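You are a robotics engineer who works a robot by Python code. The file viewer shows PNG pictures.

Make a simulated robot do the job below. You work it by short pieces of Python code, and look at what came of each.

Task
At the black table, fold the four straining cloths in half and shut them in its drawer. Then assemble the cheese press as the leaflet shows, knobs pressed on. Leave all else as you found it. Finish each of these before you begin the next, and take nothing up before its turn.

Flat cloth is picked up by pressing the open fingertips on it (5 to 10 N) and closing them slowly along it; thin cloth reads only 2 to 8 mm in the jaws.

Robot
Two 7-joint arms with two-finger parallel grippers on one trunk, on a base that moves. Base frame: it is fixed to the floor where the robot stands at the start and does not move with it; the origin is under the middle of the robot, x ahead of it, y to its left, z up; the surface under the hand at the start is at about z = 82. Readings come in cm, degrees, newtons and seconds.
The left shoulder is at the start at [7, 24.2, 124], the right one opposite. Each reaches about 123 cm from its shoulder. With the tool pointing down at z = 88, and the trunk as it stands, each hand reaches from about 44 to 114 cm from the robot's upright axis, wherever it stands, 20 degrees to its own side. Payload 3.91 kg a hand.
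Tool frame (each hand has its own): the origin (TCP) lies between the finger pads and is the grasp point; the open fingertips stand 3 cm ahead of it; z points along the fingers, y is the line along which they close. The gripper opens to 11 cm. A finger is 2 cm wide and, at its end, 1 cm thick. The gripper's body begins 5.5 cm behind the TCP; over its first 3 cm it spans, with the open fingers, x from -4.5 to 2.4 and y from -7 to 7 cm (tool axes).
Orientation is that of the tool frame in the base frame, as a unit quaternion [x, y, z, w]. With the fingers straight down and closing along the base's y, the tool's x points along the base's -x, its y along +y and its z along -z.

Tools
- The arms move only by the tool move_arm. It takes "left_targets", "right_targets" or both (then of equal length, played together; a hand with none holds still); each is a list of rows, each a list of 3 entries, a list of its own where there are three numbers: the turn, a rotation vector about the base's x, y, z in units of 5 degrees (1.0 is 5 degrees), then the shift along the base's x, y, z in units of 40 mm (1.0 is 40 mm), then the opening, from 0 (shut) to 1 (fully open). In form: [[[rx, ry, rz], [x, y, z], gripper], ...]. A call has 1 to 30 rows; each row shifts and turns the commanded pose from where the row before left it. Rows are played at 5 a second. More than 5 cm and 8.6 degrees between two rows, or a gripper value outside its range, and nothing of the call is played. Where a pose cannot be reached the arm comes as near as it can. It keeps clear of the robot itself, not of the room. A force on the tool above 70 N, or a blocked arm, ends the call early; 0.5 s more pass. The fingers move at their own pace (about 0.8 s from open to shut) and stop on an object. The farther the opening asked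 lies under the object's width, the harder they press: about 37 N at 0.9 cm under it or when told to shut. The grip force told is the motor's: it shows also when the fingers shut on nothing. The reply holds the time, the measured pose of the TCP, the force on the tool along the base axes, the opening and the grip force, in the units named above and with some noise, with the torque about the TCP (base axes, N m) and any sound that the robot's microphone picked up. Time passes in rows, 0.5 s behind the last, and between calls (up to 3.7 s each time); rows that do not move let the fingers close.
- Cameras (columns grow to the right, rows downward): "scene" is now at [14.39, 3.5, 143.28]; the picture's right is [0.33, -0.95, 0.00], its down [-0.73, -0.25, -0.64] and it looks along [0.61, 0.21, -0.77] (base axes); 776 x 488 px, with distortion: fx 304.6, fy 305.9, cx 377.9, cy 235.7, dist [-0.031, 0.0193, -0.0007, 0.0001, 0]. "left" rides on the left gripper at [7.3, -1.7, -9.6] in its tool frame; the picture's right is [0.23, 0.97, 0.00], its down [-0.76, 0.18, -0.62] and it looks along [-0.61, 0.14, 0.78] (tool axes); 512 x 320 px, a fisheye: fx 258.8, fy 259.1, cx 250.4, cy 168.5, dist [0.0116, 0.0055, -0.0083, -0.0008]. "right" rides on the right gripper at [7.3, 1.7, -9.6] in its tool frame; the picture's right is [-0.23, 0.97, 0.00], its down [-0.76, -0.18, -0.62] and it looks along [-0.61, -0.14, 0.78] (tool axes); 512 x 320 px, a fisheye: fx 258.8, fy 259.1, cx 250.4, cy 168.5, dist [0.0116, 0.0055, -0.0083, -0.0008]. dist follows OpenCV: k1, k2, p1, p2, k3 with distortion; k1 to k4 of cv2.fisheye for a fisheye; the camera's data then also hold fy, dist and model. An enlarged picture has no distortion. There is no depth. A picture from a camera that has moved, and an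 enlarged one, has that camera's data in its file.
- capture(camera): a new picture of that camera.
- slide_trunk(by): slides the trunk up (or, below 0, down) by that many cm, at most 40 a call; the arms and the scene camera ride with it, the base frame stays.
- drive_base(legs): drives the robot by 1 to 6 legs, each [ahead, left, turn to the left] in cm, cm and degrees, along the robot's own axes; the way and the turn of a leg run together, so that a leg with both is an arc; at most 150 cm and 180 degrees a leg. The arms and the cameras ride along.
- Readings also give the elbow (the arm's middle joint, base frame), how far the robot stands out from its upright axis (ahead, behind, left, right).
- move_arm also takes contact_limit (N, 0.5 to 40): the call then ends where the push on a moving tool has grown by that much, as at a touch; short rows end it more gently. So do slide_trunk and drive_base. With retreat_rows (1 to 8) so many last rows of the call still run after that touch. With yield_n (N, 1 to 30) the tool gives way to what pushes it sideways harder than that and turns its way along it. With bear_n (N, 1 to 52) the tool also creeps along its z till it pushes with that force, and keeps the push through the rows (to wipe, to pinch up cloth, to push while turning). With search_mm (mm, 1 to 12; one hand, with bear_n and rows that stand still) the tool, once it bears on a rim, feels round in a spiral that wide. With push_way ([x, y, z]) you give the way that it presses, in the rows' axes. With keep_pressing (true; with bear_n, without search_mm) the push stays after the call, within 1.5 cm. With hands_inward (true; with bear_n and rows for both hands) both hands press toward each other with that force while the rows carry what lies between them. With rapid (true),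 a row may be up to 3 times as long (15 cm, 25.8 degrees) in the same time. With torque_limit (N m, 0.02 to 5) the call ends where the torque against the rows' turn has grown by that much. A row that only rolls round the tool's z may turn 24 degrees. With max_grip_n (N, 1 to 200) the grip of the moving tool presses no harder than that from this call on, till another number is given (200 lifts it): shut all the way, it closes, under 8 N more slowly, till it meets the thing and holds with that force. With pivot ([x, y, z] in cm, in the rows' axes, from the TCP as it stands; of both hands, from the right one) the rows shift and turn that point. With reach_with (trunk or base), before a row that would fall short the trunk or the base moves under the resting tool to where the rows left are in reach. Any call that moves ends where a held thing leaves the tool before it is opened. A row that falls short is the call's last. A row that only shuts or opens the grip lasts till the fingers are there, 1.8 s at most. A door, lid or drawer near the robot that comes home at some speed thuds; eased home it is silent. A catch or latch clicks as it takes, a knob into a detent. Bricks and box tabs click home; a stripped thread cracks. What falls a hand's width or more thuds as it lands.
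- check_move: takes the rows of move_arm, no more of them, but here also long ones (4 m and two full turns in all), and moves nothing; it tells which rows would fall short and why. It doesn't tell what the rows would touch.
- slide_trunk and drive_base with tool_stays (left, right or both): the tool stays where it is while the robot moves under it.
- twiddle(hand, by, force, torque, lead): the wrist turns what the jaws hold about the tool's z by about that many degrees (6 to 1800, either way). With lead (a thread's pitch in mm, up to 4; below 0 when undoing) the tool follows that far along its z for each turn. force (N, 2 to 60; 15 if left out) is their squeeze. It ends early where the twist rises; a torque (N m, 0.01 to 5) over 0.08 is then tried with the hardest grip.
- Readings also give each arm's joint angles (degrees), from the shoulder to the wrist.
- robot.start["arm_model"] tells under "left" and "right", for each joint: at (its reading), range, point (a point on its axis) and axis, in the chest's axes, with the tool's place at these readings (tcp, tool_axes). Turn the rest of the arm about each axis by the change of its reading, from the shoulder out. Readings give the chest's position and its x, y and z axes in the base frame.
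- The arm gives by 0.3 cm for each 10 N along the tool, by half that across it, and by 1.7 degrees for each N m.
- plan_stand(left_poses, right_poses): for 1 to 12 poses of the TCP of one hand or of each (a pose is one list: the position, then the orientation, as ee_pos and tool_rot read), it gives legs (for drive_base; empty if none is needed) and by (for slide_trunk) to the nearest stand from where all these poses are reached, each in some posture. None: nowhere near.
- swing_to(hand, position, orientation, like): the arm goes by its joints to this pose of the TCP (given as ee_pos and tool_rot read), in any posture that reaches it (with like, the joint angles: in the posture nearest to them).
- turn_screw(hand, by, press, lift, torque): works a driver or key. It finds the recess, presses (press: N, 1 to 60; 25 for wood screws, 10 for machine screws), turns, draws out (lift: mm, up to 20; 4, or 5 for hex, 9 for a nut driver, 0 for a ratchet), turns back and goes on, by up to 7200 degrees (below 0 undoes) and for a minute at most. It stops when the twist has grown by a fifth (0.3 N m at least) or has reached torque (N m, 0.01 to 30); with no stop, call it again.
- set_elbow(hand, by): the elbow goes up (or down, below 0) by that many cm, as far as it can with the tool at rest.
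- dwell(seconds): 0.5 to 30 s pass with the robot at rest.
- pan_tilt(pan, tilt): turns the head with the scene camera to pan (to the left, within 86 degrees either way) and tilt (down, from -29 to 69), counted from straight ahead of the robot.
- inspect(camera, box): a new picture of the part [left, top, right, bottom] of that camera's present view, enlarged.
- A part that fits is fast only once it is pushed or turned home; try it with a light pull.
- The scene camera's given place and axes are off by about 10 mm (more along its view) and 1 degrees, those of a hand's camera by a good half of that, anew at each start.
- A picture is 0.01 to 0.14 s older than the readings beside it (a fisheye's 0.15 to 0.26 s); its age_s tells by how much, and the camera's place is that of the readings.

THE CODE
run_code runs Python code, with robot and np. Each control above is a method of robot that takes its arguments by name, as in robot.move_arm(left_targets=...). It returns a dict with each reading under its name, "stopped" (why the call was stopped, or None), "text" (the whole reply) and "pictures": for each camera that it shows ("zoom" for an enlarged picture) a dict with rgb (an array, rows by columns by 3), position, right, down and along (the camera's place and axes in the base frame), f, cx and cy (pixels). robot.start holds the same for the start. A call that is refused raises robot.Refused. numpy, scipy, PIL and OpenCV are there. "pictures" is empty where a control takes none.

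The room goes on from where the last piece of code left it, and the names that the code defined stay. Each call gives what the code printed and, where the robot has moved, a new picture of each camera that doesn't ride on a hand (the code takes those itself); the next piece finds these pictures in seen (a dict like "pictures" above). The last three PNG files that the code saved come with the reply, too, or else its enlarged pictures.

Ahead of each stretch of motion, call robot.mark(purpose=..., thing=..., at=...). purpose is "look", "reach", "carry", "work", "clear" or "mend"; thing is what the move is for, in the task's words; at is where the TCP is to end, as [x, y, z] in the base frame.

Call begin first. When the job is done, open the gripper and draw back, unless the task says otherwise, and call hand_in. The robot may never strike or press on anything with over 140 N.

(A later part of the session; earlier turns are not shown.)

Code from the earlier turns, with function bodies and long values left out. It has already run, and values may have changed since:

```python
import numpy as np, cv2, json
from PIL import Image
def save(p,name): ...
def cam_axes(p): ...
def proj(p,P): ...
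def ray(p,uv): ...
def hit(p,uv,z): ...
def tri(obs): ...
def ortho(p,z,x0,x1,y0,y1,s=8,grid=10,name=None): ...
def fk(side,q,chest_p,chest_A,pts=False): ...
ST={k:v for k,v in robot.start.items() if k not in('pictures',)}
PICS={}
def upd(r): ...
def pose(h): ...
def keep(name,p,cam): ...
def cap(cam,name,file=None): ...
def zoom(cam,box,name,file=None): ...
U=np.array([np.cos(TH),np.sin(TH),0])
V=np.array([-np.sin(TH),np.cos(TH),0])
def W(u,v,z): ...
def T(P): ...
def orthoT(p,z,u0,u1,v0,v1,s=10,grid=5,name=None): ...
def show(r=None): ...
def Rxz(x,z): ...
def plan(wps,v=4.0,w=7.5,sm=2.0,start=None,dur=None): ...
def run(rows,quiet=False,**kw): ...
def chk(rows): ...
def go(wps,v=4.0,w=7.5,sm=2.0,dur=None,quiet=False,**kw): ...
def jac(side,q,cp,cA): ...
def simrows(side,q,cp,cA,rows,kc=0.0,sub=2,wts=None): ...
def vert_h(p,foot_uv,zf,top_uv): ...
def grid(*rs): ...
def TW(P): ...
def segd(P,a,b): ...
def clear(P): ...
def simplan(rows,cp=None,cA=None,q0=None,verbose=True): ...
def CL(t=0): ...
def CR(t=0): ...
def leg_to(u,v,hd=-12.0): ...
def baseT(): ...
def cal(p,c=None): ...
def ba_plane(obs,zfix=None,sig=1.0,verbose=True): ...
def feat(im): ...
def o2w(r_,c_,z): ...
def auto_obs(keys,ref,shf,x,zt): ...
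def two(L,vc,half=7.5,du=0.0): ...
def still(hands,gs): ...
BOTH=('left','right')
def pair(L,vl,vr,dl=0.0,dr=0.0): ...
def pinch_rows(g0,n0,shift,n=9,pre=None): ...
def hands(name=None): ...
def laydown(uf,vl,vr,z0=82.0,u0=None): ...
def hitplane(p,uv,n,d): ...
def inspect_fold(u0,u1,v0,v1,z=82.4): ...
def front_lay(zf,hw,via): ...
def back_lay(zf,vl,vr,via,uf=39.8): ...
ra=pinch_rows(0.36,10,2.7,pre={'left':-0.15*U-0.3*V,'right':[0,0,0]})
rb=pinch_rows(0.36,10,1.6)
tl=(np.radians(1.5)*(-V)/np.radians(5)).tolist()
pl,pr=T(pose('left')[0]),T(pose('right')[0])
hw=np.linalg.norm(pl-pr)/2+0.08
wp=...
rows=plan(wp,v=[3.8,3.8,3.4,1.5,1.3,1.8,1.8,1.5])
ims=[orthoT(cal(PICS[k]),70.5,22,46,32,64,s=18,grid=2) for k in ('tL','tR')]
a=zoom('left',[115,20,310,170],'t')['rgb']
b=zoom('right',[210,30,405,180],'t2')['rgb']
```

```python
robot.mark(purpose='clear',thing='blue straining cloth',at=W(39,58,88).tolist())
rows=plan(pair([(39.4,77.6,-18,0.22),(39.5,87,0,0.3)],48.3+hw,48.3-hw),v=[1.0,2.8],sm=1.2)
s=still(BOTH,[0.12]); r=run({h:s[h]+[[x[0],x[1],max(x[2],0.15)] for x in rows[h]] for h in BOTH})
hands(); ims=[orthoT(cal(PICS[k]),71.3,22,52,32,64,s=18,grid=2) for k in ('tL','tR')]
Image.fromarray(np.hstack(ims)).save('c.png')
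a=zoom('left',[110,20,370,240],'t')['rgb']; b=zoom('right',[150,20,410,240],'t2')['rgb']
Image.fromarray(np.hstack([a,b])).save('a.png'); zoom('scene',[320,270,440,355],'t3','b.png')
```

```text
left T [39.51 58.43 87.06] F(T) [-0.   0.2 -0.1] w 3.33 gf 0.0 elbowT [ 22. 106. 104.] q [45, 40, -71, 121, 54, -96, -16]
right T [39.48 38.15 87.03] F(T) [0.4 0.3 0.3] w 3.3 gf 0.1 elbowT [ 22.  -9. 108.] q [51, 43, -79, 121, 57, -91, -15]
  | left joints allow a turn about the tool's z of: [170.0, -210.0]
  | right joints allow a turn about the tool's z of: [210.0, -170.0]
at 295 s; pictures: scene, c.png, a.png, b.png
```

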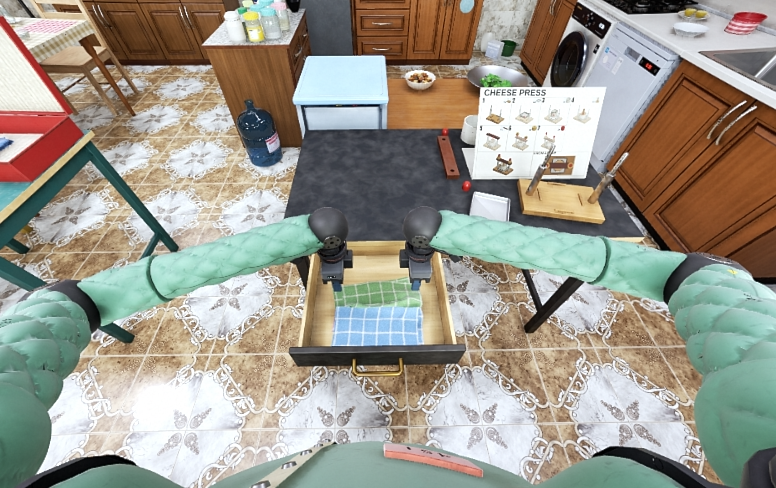

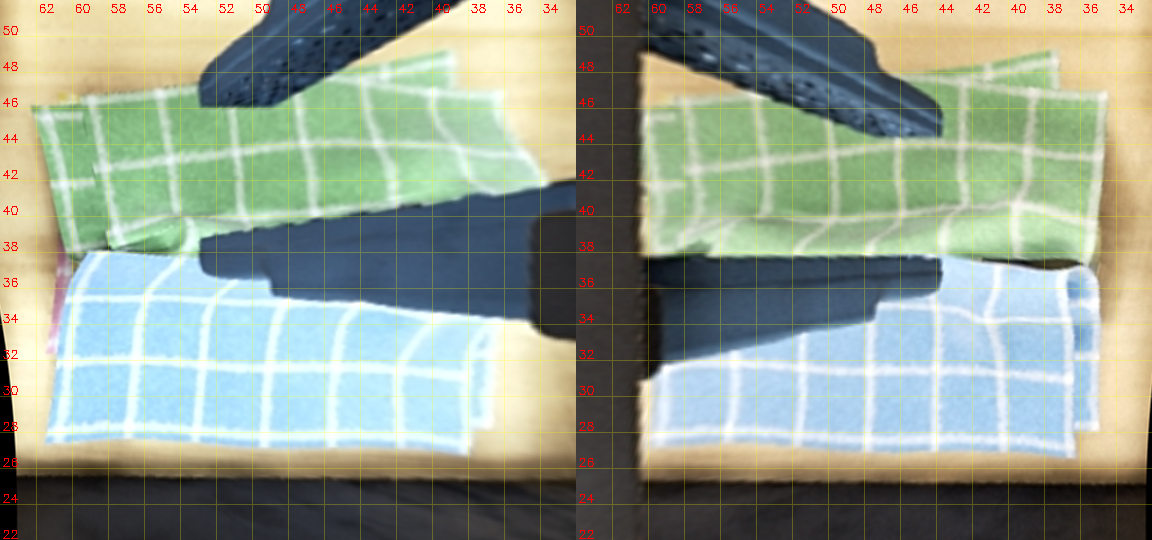

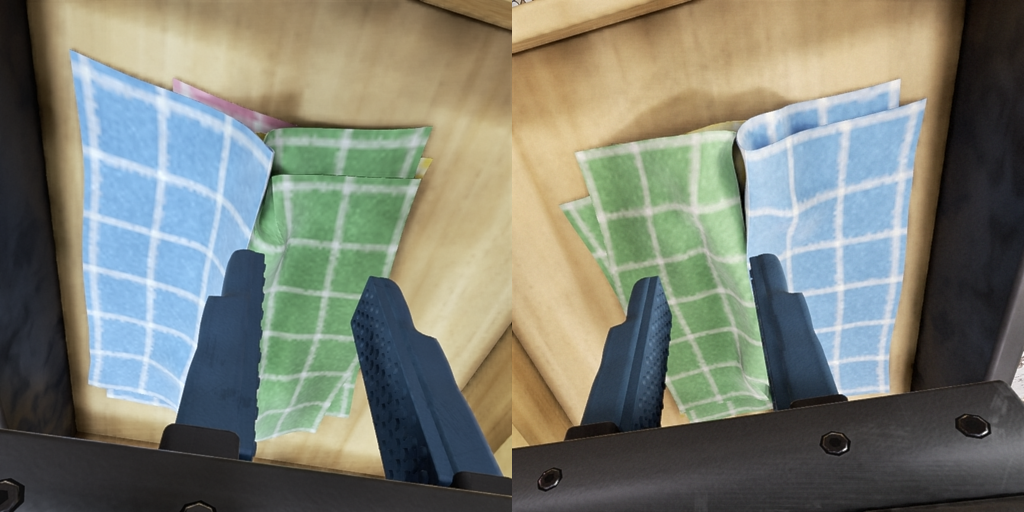

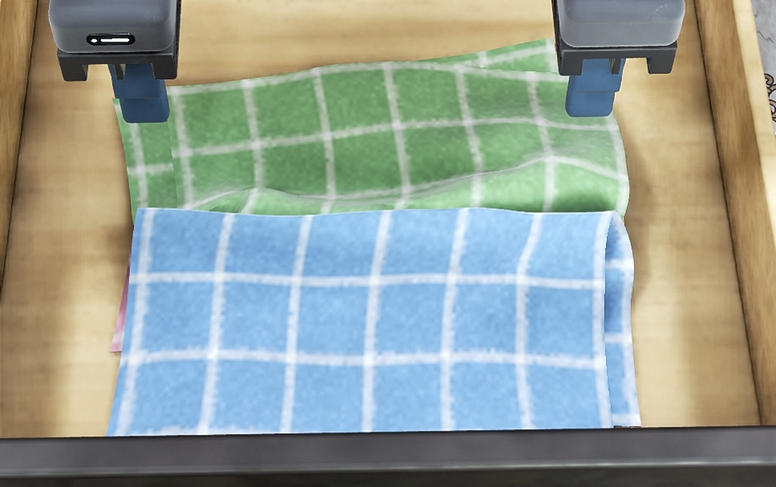

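```python
robot.mark(purpose='mend',thing='green straining cloth',at=W(43.6,56.8,73.4).tolist())
wp={'left':[(W(43.6,56.8,80),CL(0),0.28),(W(43.6,56.8,75.9),CL(0),0.28)],'right':[(W(44,37.7,80),CR(0),0.28),(W(44,37.7,75.9),CR(0),0.28)]}
r=run(plan(wp,v=[3,2])); inspect_fold(34,54,32,64,z=71)
```

```text
left T [43.59 56.75 75.9 ] F(T) [ 0.1 -0.2  0.2] w 3.04 gf 0.1 elbowT [ 22. 102. 100.] q [41, 35, -74, 108, 48, -87, -22]
right T [44.02 37.67 75.88] F(T) [0.3 0.3 0.6] w 3.0 gf 0.1 elbowT [ 22.  -7. 104.] q [47, 40, -81, 108, 52, -82, -22]
  | left joints allow a turn about the tool's z of: [180.0, -250.0]
  | right joints allow a turn about the tool's z of: [250.0, -160.0]
at 296 s; pictures: scene, a.png, c.png
```

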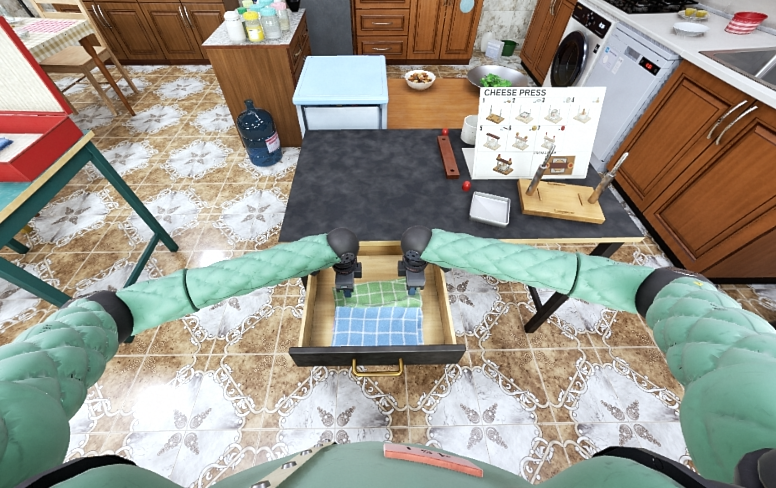

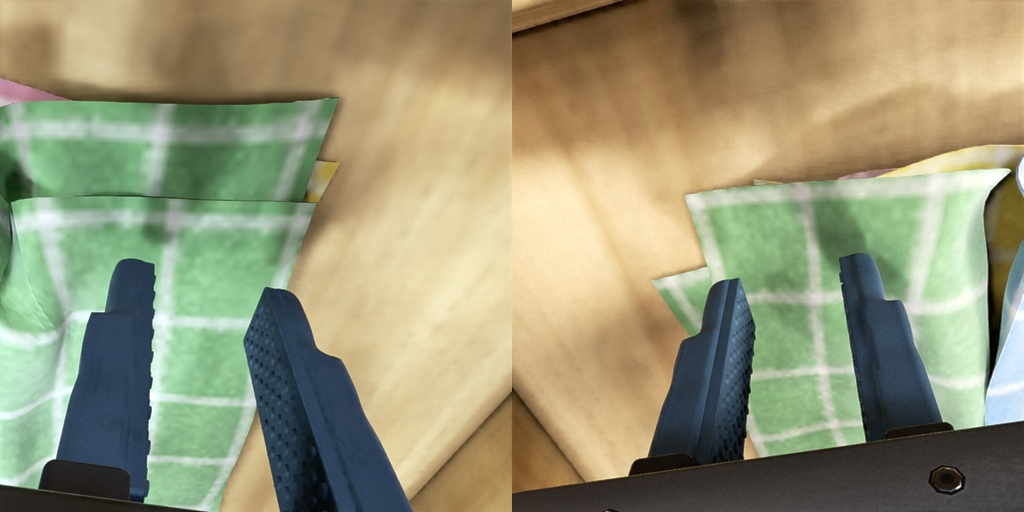

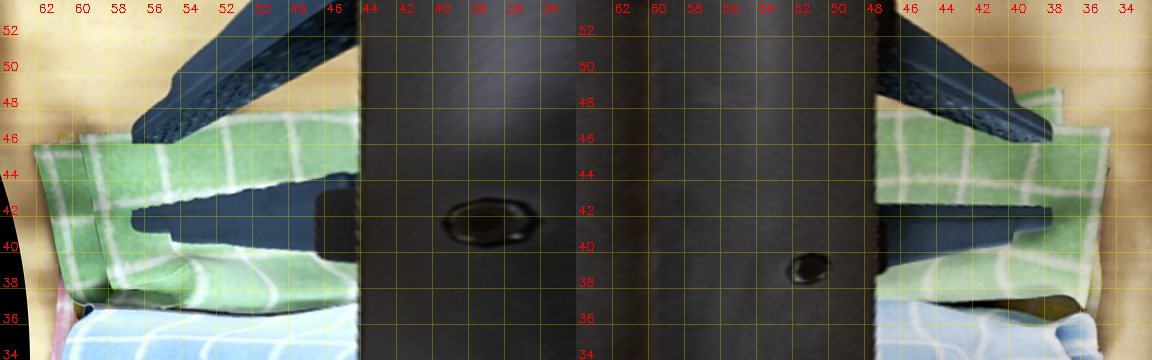

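```python
rows=pinch_rows(0.28,10,0.0,n=7,pre={'left':0.35*U+0.2*V,'right':0.2*U}); rows={h:rows[h][:-1] for h in rows}
r=run(rows,bear_n=8); a=hands()
if min(ST[h+'_grip_width'] for h in BOTH)>0.05:
    pl,pr=T(pose('left')[0]),T(pose('right')[0]); dl=(pl[0]-pr[0])/2; um=(pl[0]+pr[0])/2
    r=run(plan(pair([(um,76,0,0),(um-1,80.5,0,0)],pl[1]+0.1,pr[1]-0.1,dl,-dl),v=[1.2,2])); a=np.vstack([a,hands()])
Image.fromarray(a).save('a.png'); zoom('scene',[320,255,440,345],'t3','b.png')
```

```text
left T [44.01 56.92 73.34] F(T) [-1.2 -1.4  9.2] w 0.17 gf 36.9 elbowT [ 21. 101.  99.] q [41, 35, -75, 105, 48, -86, -23]
right T [44.2  37.71 73.33] F(T) [-1.  -0.4  7.9] w 0.0 gf 28.8 elbowT [ 22.  -6. 103.] q [46, 39, -81, 106, 51, -80, -23]
  | left_mean force: [-0.92, 0.01, 6.14]
  | right_mean force: [0.28, 0.02, 5.16]
  | left joints allow a turn about the tool's z of: [180.0, -250.0]
  | right joints allow a turn about the tool's z of: [250.0, -160.0]
at 304 s; pictures: scene, a.png, b.png
```

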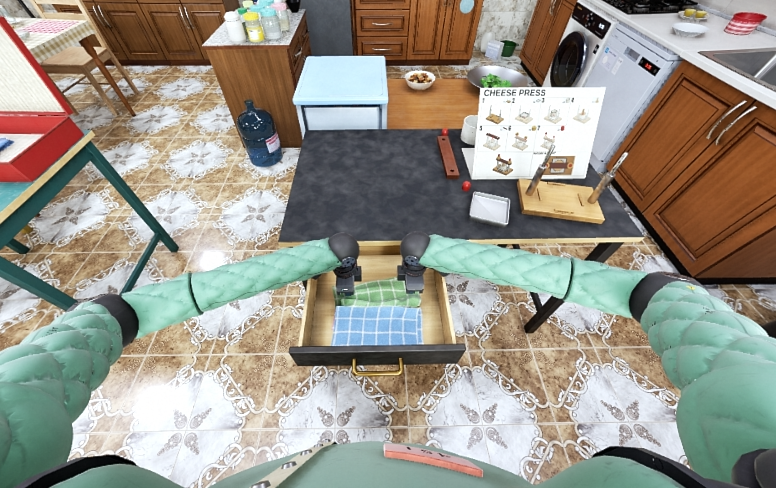

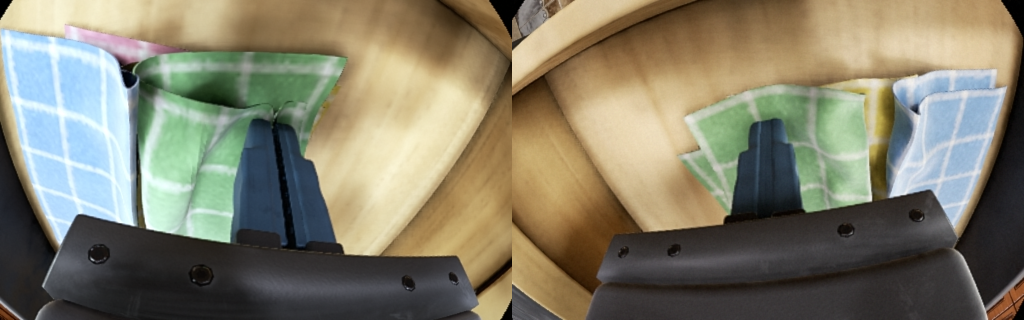

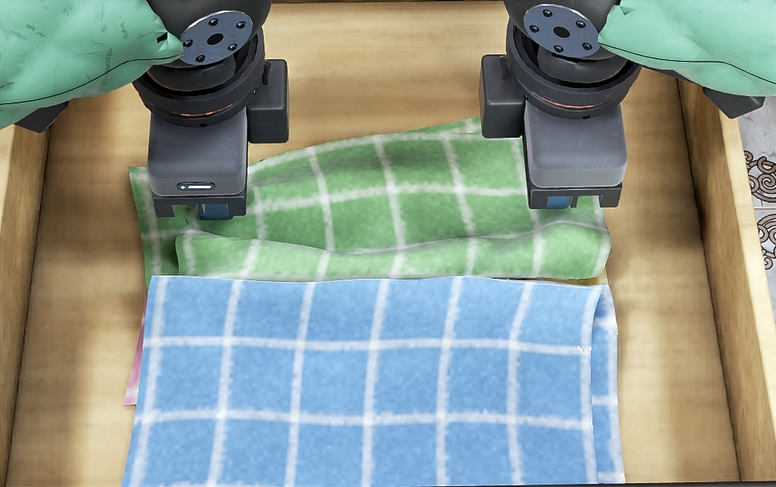

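```python
rows=plan({'right':[(W(44.5,37.8,74.8),CR(-1),0.1),(W(45.6,38.0,74.7),CR(-2.5),0.3)]},v=1.2,sm=1.0)
r=run(rows,quiet=True); cap('right','tR'); im1=orthoT(cal(PICS['tR']),70.6,36,54,32,46,s=24,grid=2)
r=run(still(['right'],[0.3]*7+list(np.linspace(0.3,0,9)[1:])+[0]),bear_n=9.5); a=hands('a.png')
im2=orthoT(cal(PICS['tR']),70.6,36,54,32,46,s=24,grid=2); Image.fromarray(np.hstack([im1,im2])).save('c.png')
```

```text
left T [44.01 56.94 73.34] F(T) [-1.  -1.7  8. ] w 0.17 gf 37.2 elbowT [ 21. 101.  99.] q [41, 35, -75, 105, 48, -86, -23]
right T [45.63 37.96 73.31] F(T) [0.9 0.3 9.3] w 0.2 gf 37.3 elbowT [ 22.  -5. 103.] q [46, 38, -80, 103, 54, -81, -25]
  | left_mean force: [-1.14, -1.5, 7.96]
  | right_mean force: [0.25, 0.07, 8.16]
  | right joints allow a turn about the tool's z of: [250.0, -160.0]
at 310 s; pictures: scene, a.png, c.png
```

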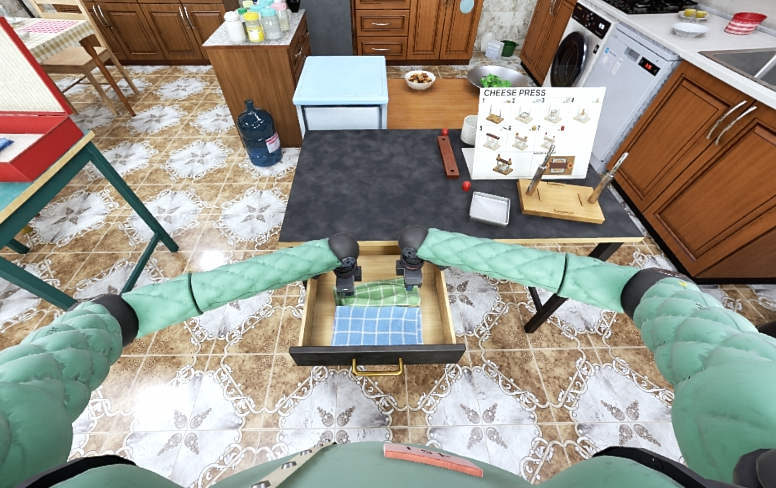

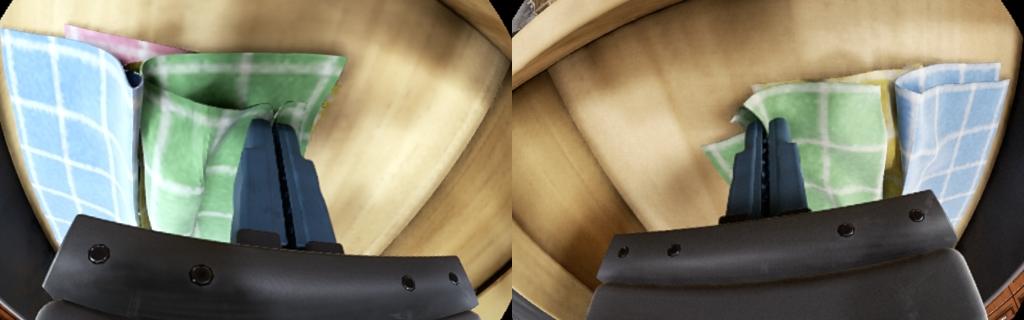

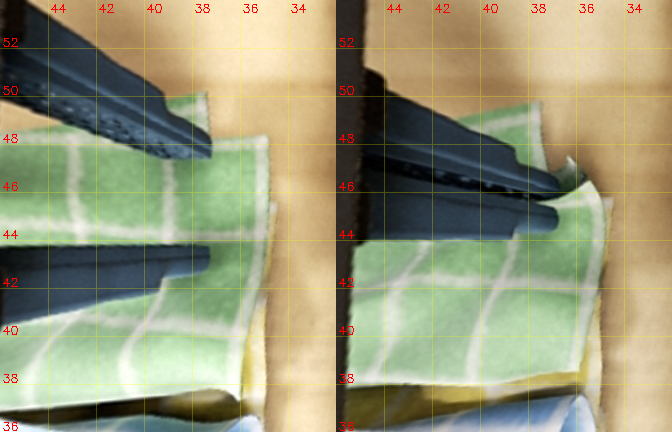

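```python
pl,pr=T(pose('left')[0]),T(pose('right')[0]); dl=(pl[0]-pr[0])/2; um=(pl[0]+pr[0])/2
wp=pair([(um,76,0,0),(um,88,0,0),(um,99,0,0)],pl[1]+0.25,pr[1]-0.25,dl,-dl)
r=run(plan(wp,v=[1.2,2.2,2.5])); hands('a.png'); zoom('scene',[300,190,460,350],'t3','b.png')
```

```text
left T [44.03 57.19 98.69] F(T) [-0.1 -2.   0.2] w 0.17 gf 37.0 elbowT [ 28. 104. 110.] q [55, 38, -69, 121, 66, -101, -14]
right T [45.58 37.73 98.67] F(T) [0.2 2.4 0.1] w 0.2 gf 36.6 elbowT [ 26.  -8. 113.] q [58, 42, -72, 120, 67, -98, -18]
  | left joints allow a turn about the tool's z of: [160.0, -190.0]
  | right joints allow a turn about the tool's z of: [200.0, -160.0]
at 314 s; pictures: scene, a.png, b.png
```

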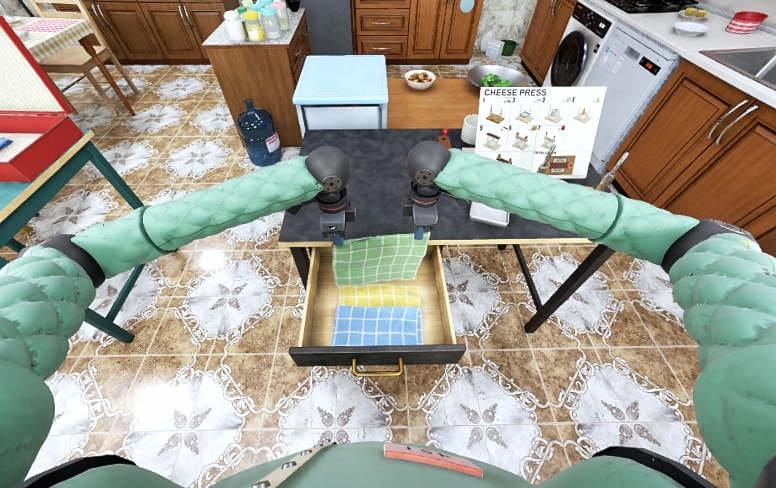

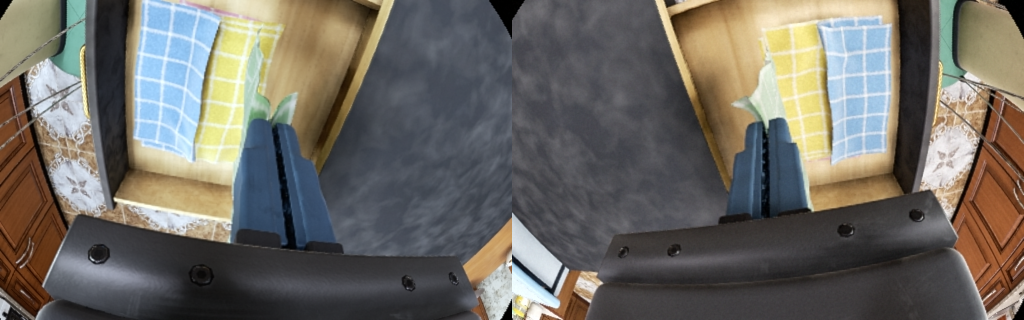

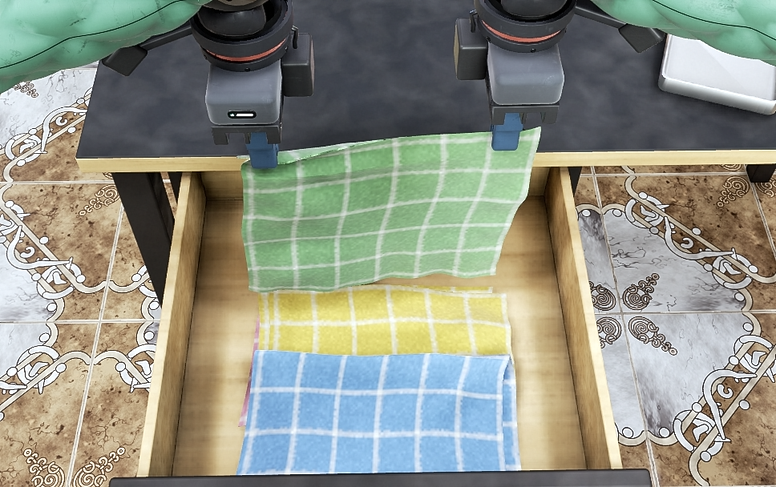

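```python
pl,pr=T(pose('left')[0]),T(pose('right')[0]); hw=np.linalg.norm(pl-pr)/2
robot.mark(purpose='mend',thing='green straining cloth',at=W(61,58,86).tolist())
wp=pair([(50,109.5,0,0),(78,111.5,8,0),(87,110.3,12,0),(86.5,107.8,14,0),(81,104,20,0),(70,92.5,34,0),(64,87.3,40,0),(61,85.8,42,0)],48+hw,48-hw)
wp['left'][0]=(wp['left'][0][0]-0.4*U,)+wp['left'][0][1:]; wp['right'][0]=(wp['right'][0][0]+0.4*U,)+wp['right'][0][1:]
rows=plan(wp,v=[3.8,4.2,2.8,1.4,2.2,3,2.4,1.8]); chk(rows); simplan(rows)
r=run(rows); hands('a.png'); zoom('scene',[315,155,455,255],'t3','b.png')
```

```text
31 rows: every row is in reach
left end elbow [ 24. 101. 102.] clear {'table': 13} margins [93, 41, 75, 23, 88, 13, 122]
right end elbow [ 22.  -5. 102.] clear {'table': 13} margins [94, 42, 75, 24, 88, 14, 120]
left T [60.94 57.76 85.82] F(T) [-0.2 -1.   0.4] w 0.17 gf 37.0 elbowT [ 27. 103. 107.] q [53, 37, -82, 107, 16, -72, -11]
right T [60.94 38.26 85.85] F(T) [0.5 1.3 0.1] w 0.2 gf 36.9 elbowT [ 25.  -6. 107.] q [52, 39, -80, 107, 17, -70, -14]
  | left joints allow a turn about the tool's z of: [210.0, -220.0]
  | right joints allow a turn about the tool's z of: [230.0, -210.0]
at 322 s; pictures: scene, a.png, b.png
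```

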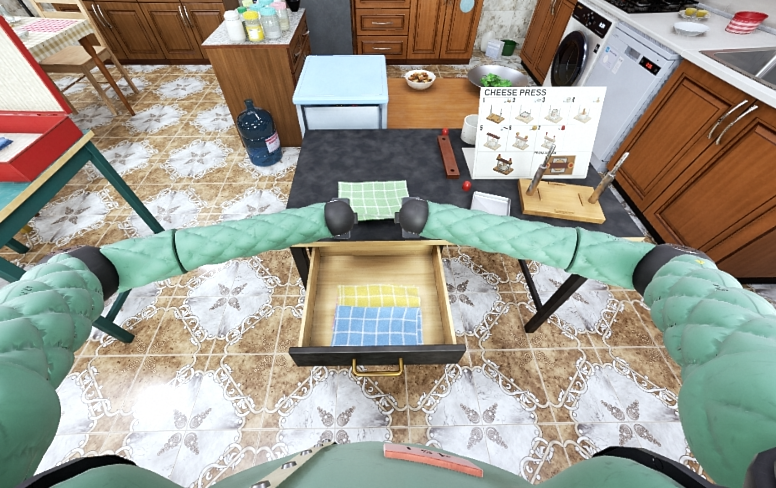

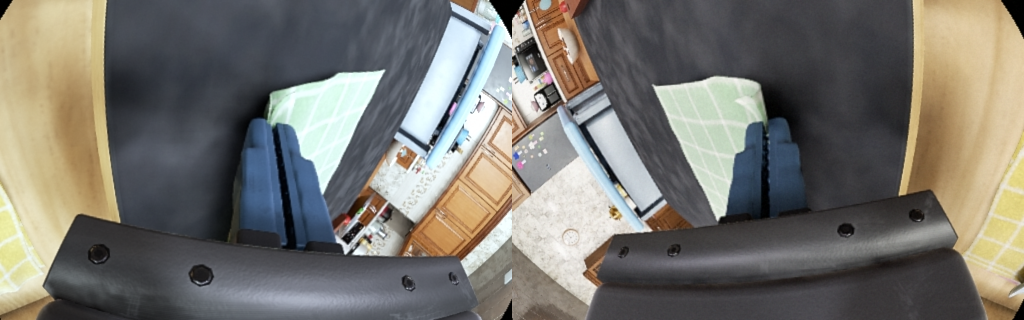

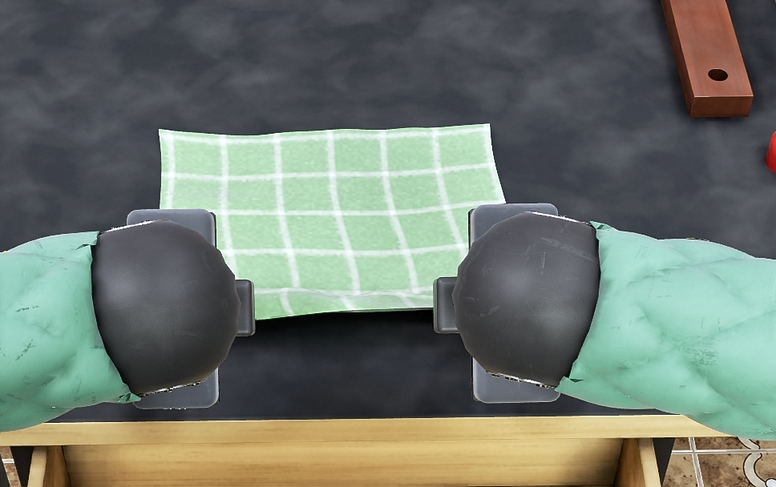

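```python
rows=plan(pair([(58.3,87.0,42,0.26),(60,91.5,20,0.36)],48+hw,48-hw),v=1.8,sm=1.5)
s=still(BOTH,[0.12,0.2]); r=run({h:s[h]+[[x[0],x[1],max(x[2],0.2)] for x in rows[h]] for h in BOTH})
inspect_fold(54,90,32,66,z=82.2); zoom('scene',[325,165,425,235],'t3','b.png')
```

```text
left T [60.   57.77 91.57] F(T) [0.1 0.6 0.2] w 3.86 gf 0.1 elbowT [ 30. 103. 111.] q [59, 36, -78, 106, 46, -82, -21]
right T [59.98 38.16 91.5 ] F(T) [ 0.5 -0.1  0.1] w 3.99 gf 0.1 elbowT [ 28.  -6. 112.] q [59, 38, -77, 106, 46, -81, -24]
  | left joints allow a turn about the tool's z of: [180.0, -250.0]
  | right joints allow a turn about the tool's z of: [250.0, -180.0]
at 324 s; pictures: scene, a.png, c.png, b.png
```

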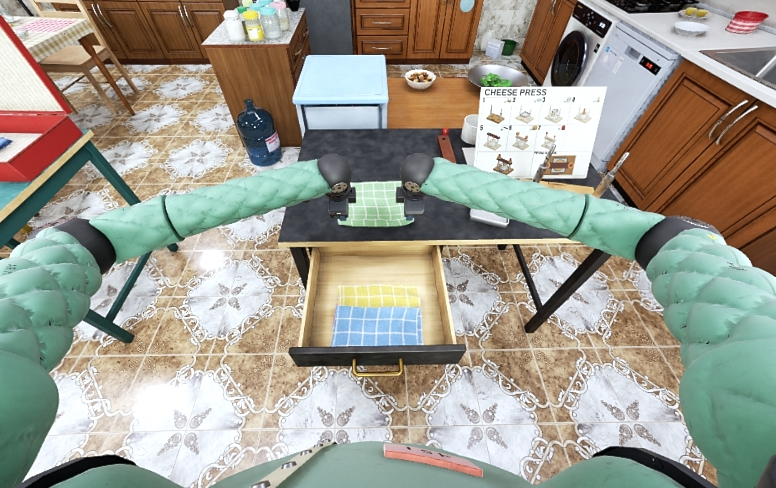

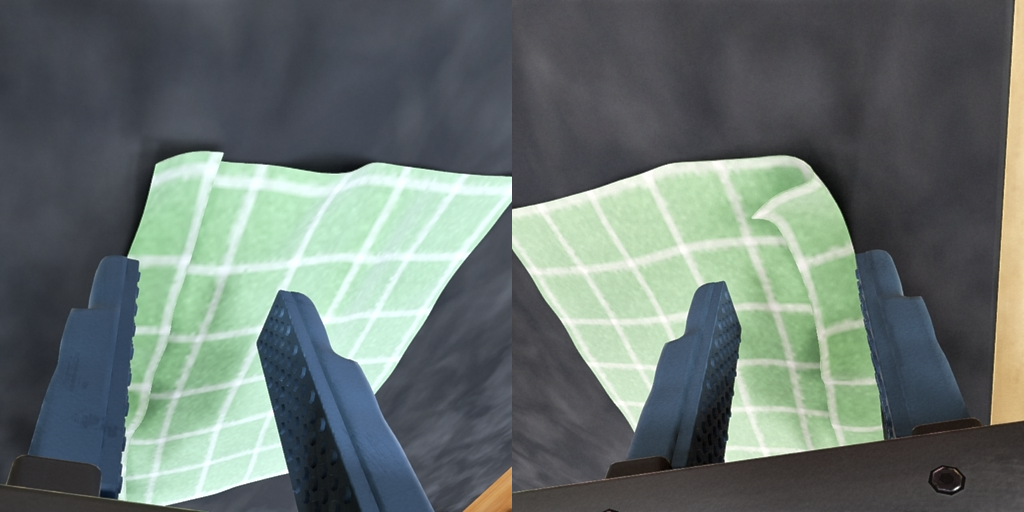

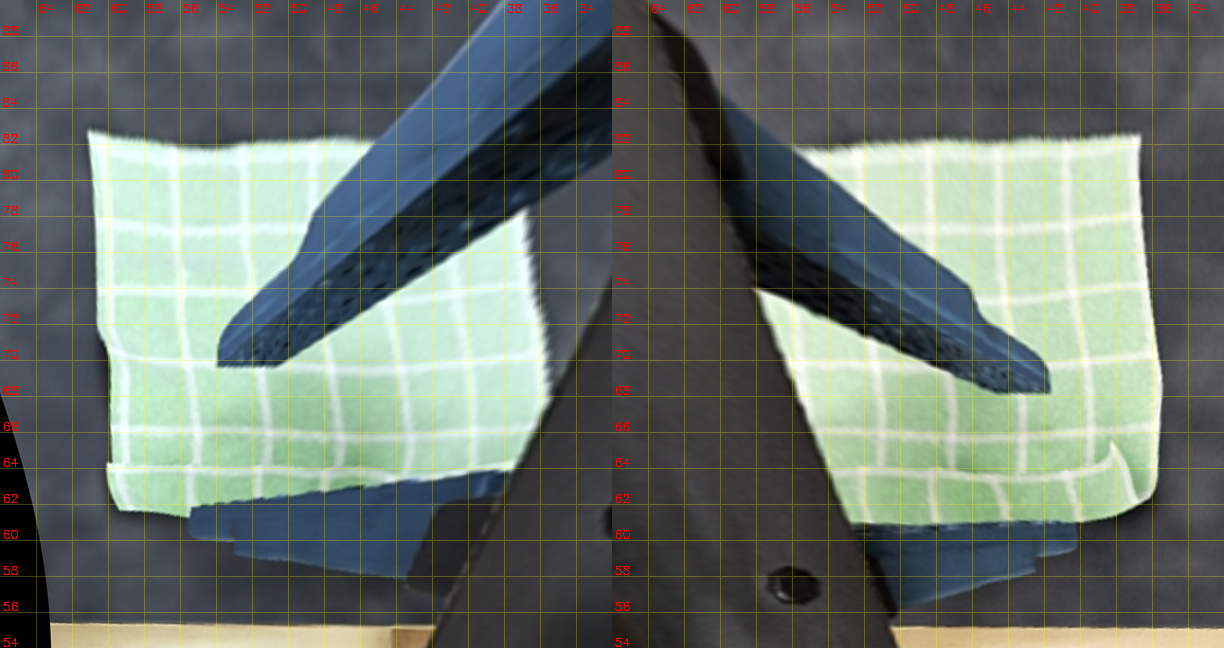

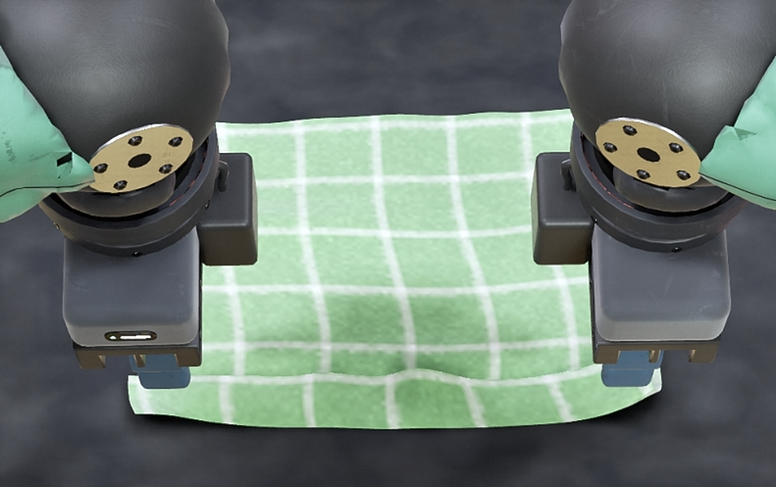

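```python
wp={'left':[(W(68.5,58.0,89.5),CL(0),0.34),(W(70.1,58.0,86.4),CL(0),0.34)],'right':[(W(68.5,37.8,89.5),CR(0),0.34),(W(70.2,37.8,86.2),CR(0),0.34)]}
r=run(plan(wp,v=[3.2,2]),quiet=True); inspect_fold(58,84,32,64,z=82.1)
```

```text
at 327 s; pictures: scene, a.png, c.png
```

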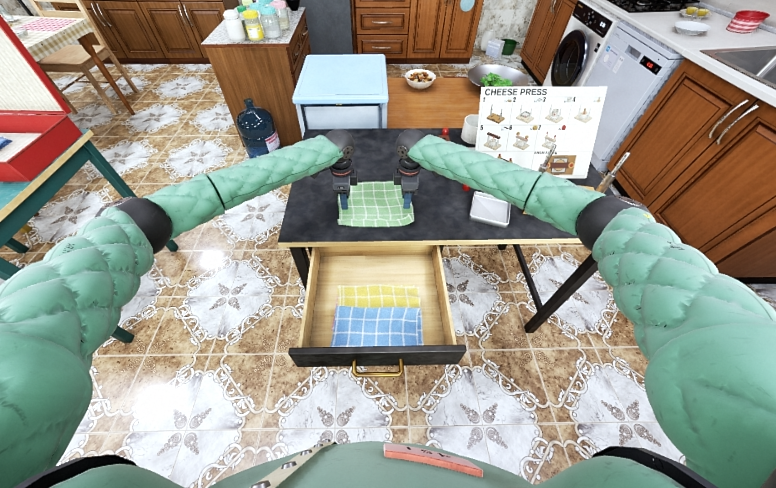

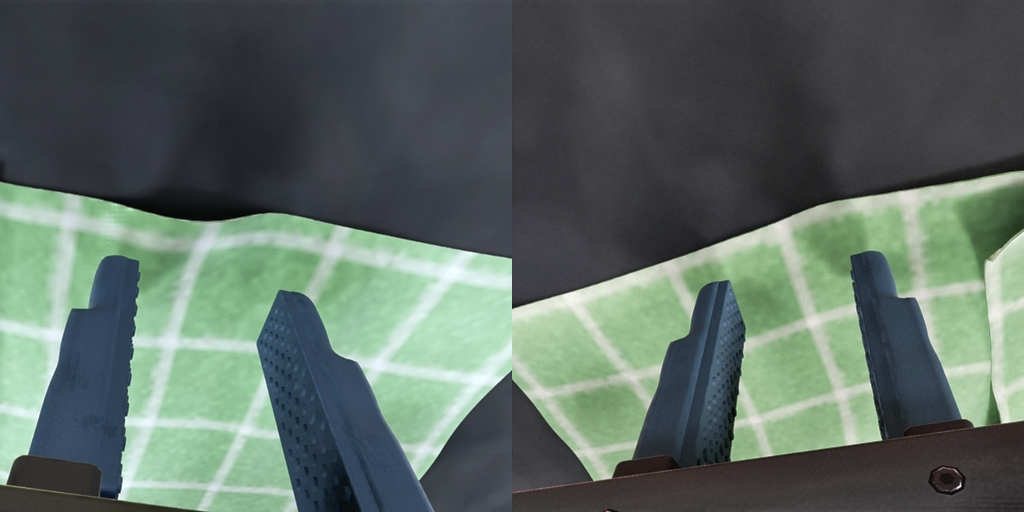

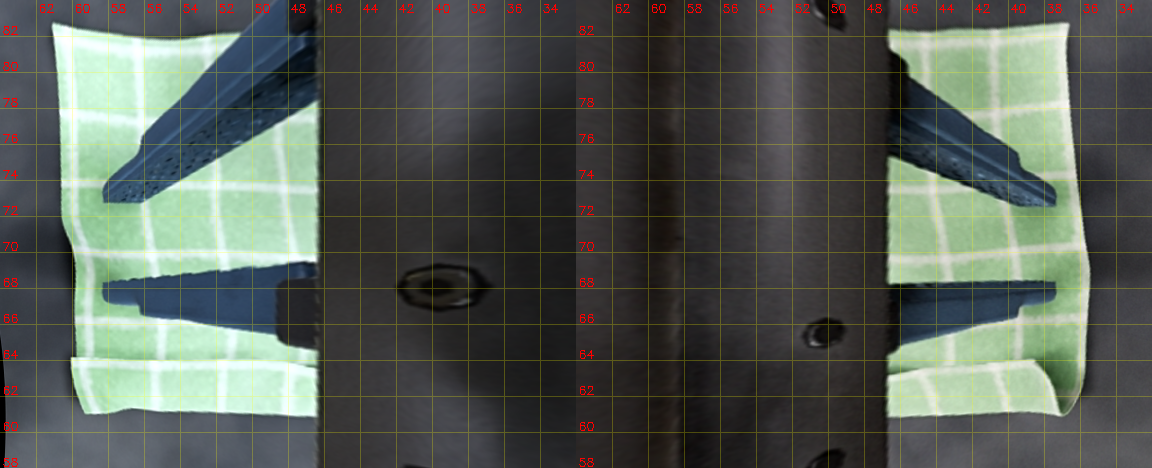

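```python
r=run(still(BOTH,[0.34]*6+list(np.linspace(0.34,0,10)[1:])+[0]),bear_n=9)
a=hands()
if min(ST[h+'_grip_width'] for h in BOTH)>0.05:
    pl,pr=T(pose('left')[0]),T(pose('right')[0]); dl=(pl[0]-pr[0])/2; um=(pl[0]+pr[0])/2
    robot.mark(purpose='carry',thing='green straining cloth',at=W(64,58,99).tolist())
    r=run(plan(pair([(um,88,0,0),(um-0.5,97,0,0),(um-6,99.3,0,0)],pl[1]+0.15,pr[1]-0.15,dl,-dl),v=[1.2,2.2,2.5])); a=np.vstack([a,hands()])
Image.fromarray(a).save('a.png'); zoom('scene',[315,150,445,240],'t','b.png')
a=zoom('left',[190,15,350,175],'t')['rgb']; b=zoom('right',[180,20,340,180],'t2')['rgb']
Image.fromarray(np.hstack([a,b])).save('c.png')
```

```text
left T [70.12 58.04 85.1 ] F(T) [-2.1  0.7  7.3] w 0.26 gf 4.7 elbowT [ 35.  94. 111.] q [62, 26, -77, 78, 65, -85, -40]
right T [70.3  37.79 85.17] F(T) [-3.2 -0.1 11.4] w 0.23 gf 5.7 elbowT [ 33.   3. 111.] q [61, 27, -76, 78, 65, -84, -42]
  | left_mean force: [-1.72, 0.85, 8.18]
  | right_mean force: [0.43, 0.22, 8.25]
  | left joints allow a turn about the tool's z of: [130.0, -250.0]
  | right joints allow a turn about the tool's z of: [260.0, -130.0]
left T [63.98 58.19 98.95] F(T) [-0.  -0.3  0. ] w 0.2 gf 36.8 elbowT [ 34.  99. 116.] q [66, 32, -73, 95, 70, -95, -31]
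right T [64.18 37.65 98.88] F(T) [0.7 0.  0.4] w 0.23 gf 5.2 elbowT [ 33.  -2. 116.] q [66, 34, -72, 95, 70, -95, -34]
  | left joints allow a turn about the tool's z of: [140.0, -210.0]
  | right joints allow a turn about the tool's z of: [220.0, -140.0]
at 339 s; pictures: scene, a.png, b.png, c.png
```

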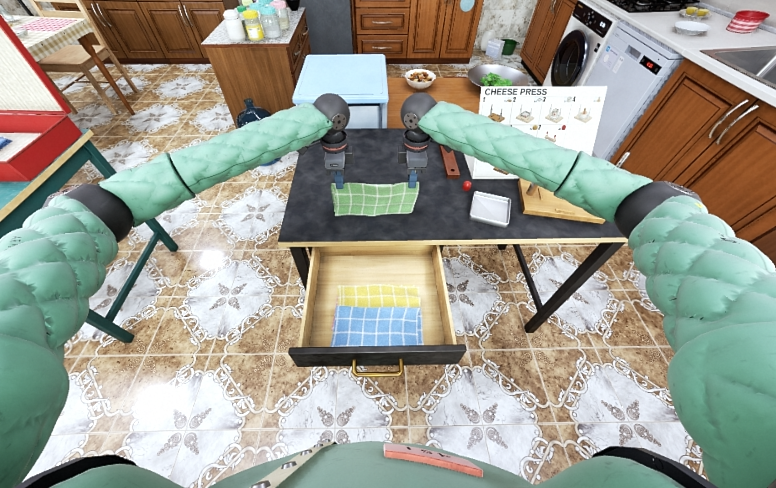

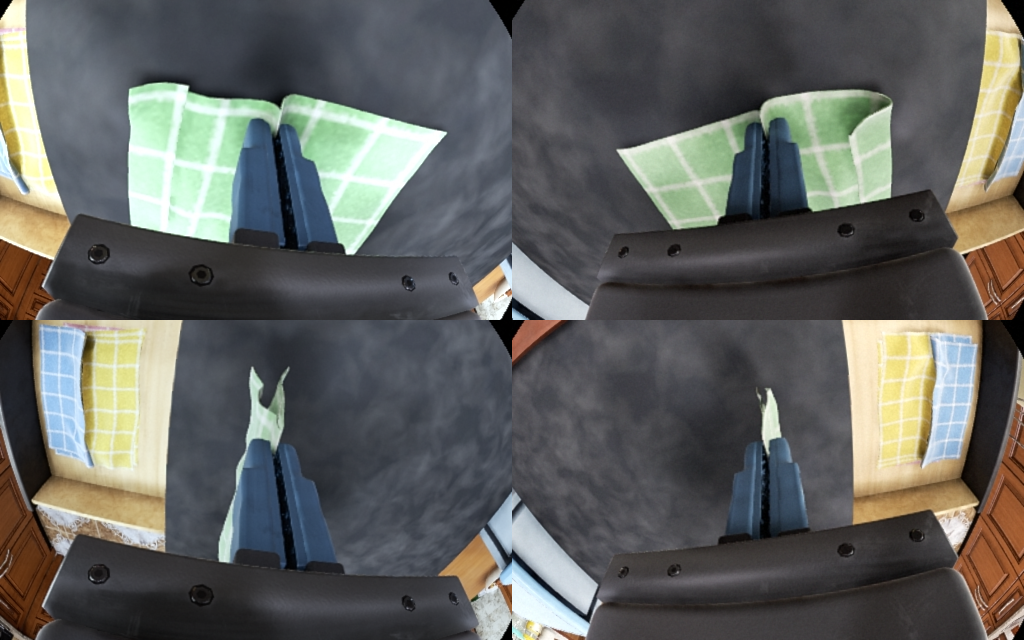

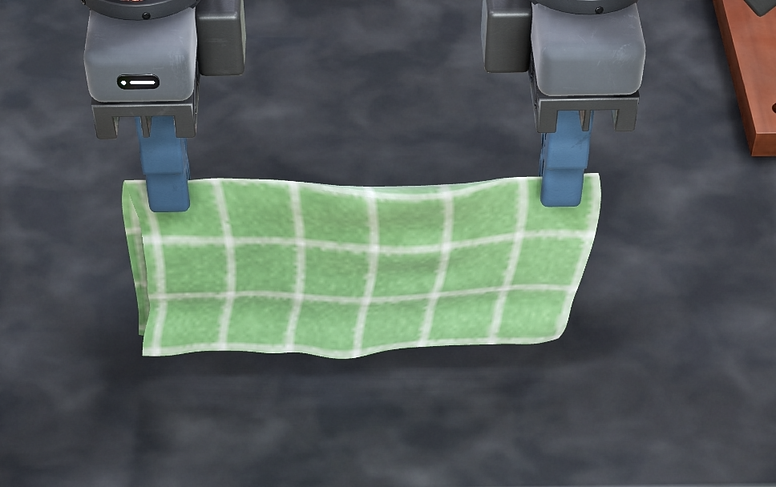

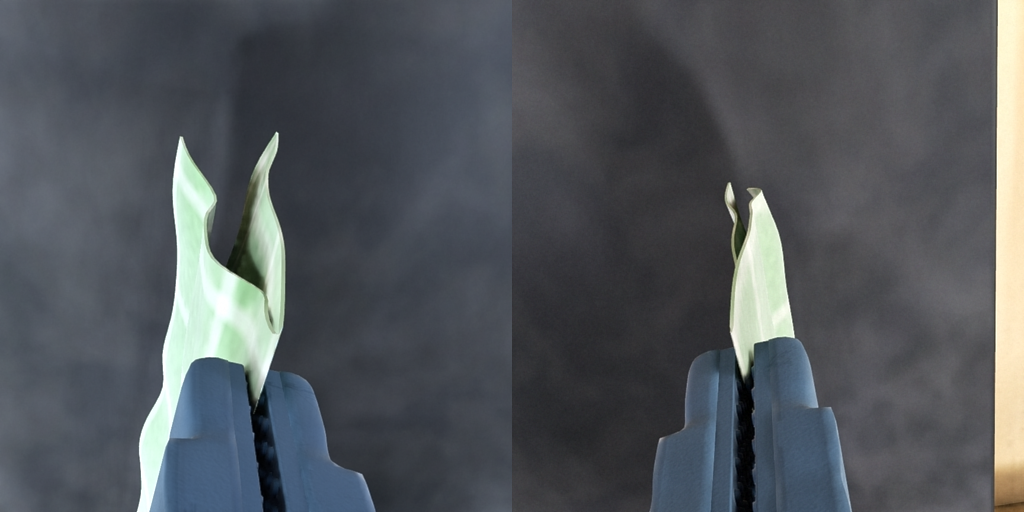

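```python
pl,pr=T(pose('left')[0]),T(pose('right')[0]); hw=np.linalg.norm(pl-pr)/2+0.1
robot.mark(purpose='carry',thing='green straining cloth',at=W(40.3,58.3,75.2).tolist())
wp=pair([(55,99,0,0),(51,96.5,0,0),(51,90,0,0),(52.3,87,0,0),(52,84.8,3,0),(47.3,81.5,12,0),(43,77.3,22,0),(40.2,75.1,28,0)],48.1+hw,48.1-hw)
rows=plan(wp,v=[3,2.5,2.5,1.5,1.2,1.7,1.7,1.4]); chk(rows)
r=run(rows); hands()
ims=[orthoT(cal(PICS[k]),70.5,32,58,32,64,s=18,grid=2) for k in ('tL','tR')]
Image.fromarray(np.hstack(ims)).save('c.png')
a=zoom('left',[230,50,420,210],'t')['rgb']; b=zoom('right',[110,50,300,210],'t2')['rgb']
Image.fromarray(np.hstack([a,b])).save('a.png'); zoom('scene',[330,255,430,325],'t3','b.png')
```

```text
24 rows: every row is in reach
left T [40.29 58.42 75.05] F(T) [0.2 0.6 0.3] w 0.2 gf 36.6 elbowT [ 20. 106. 102.] q [42, 41, -88, 118, 16, -78, -5]
right T [40.23 37.8  75.07] F(T) [ 0.2 -0.5  0.6] w 0.23 gf 4.9 elbowT [ 17.  -9. 103.] q [41, 43, -86, 118, 16, -76, -7]
  | left joints allow a turn about the tool's z of: [210.0, -240.0]
  | right joints allow a turn about the tool's z of: [250.0, -210.0]
at 345 s; pictures: scene, c.png, a.png, b.png
```

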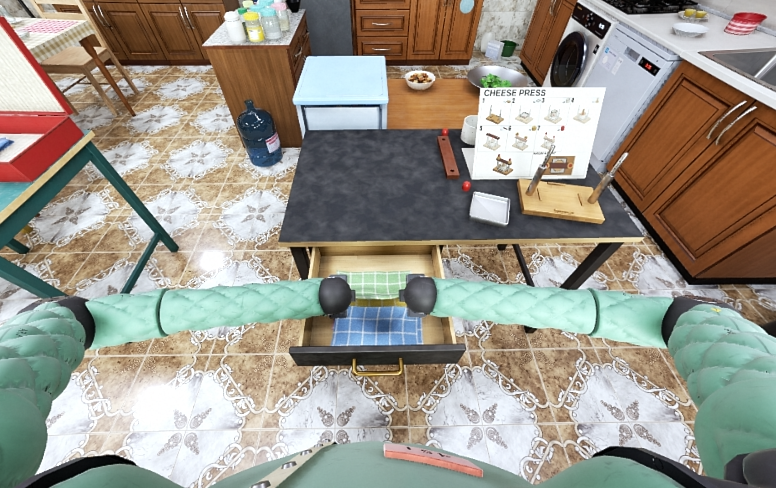

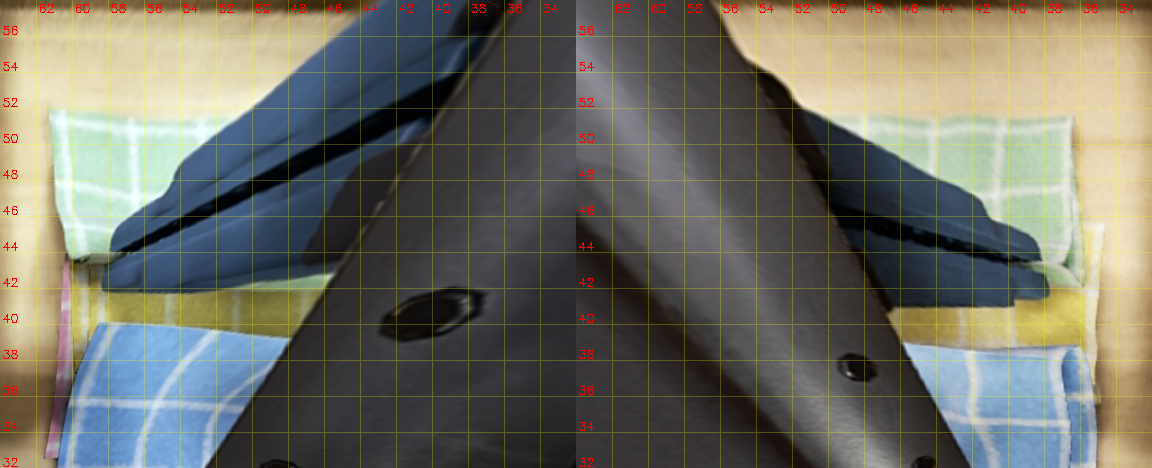

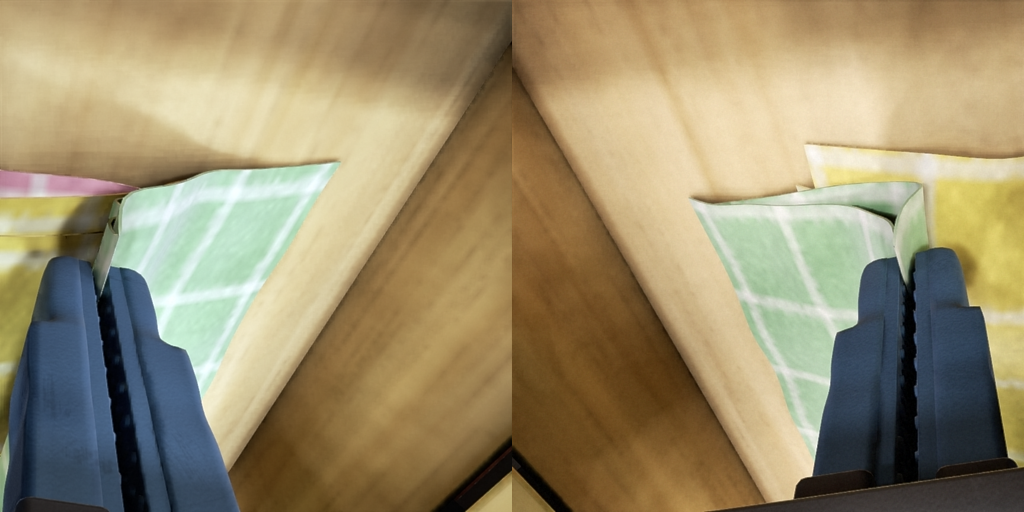

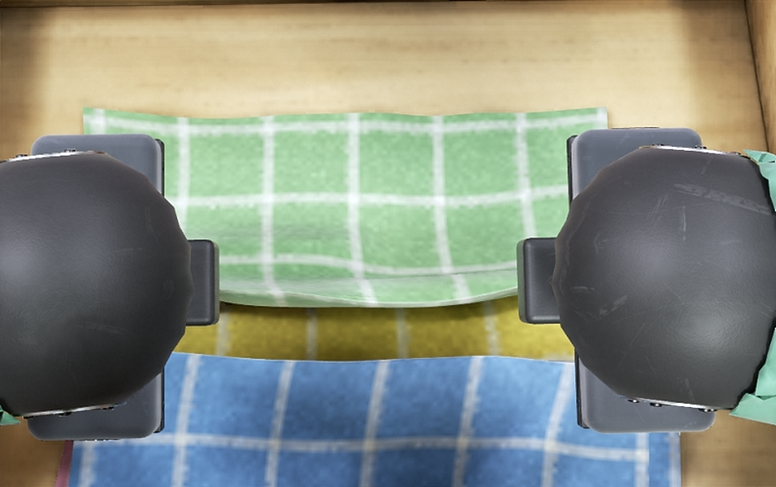

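```python
rows0=plan(pair([(39.3,74.9,29,0)],48.1+hw+0.2,48.1-hw-0.2),v=0.8,sm=1.0); r=run(rows0,quiet=True)
robot.mark(purpose='clear',thing='green straining cloth',at=W(37,58,87).tolist())
rows=plan(pair([(37.3,76.6,22,0.2),(36.5,86,15,0.27)],48.1+hw+0.2,48.1-hw-0.2),v=[1.0,2.8],sm=1.2)
s=still(BOTH,[0.12]); r=run({h:s[h]+[[x[0],x[1],max(x[2],0.15)] for x in rows[h]] for h in BOTH})
hands(); ims=[orthoT(cal(PICS[k]),71,24,56,32,64,s=18,grid=2) for k in ('tL','tR')]
Image.fromarray(np.hstack(ims)).save('c.png')
a=zoom('left',[150,20,410,240],'t')['rgb']; b=zoom('right',[120,20,380,240],'t2')['rgb']
Image.fromarray(np.hstack([a,b])).save('a.png'); zoom('scene',[320,262,440,352],'t3','b.png')
```

```text
left T [36.44 58.78 86.06] F(T) [0.2 0.4 0.3] w 2.9 gf 0.0 elbowT [ 22. 108. 106.] q [48, 43, -83, 128, 37, -89, -7]
right T [36.46 37.46 85.92] F(T) [0.4 0.2 0.3] w 2.84 gf 0.0 elbowT [ 19. -11. 107.] q [47, 46, -81, 129, 37, -87, -10]
  | left joints allow a turn about the tool's z of: [200.0, -250.0]
  | right joints allow a turn about the tool's z of: [250.0, -200.0]
at 348 s; pictures: scene, c.png, a.png, b.png
```

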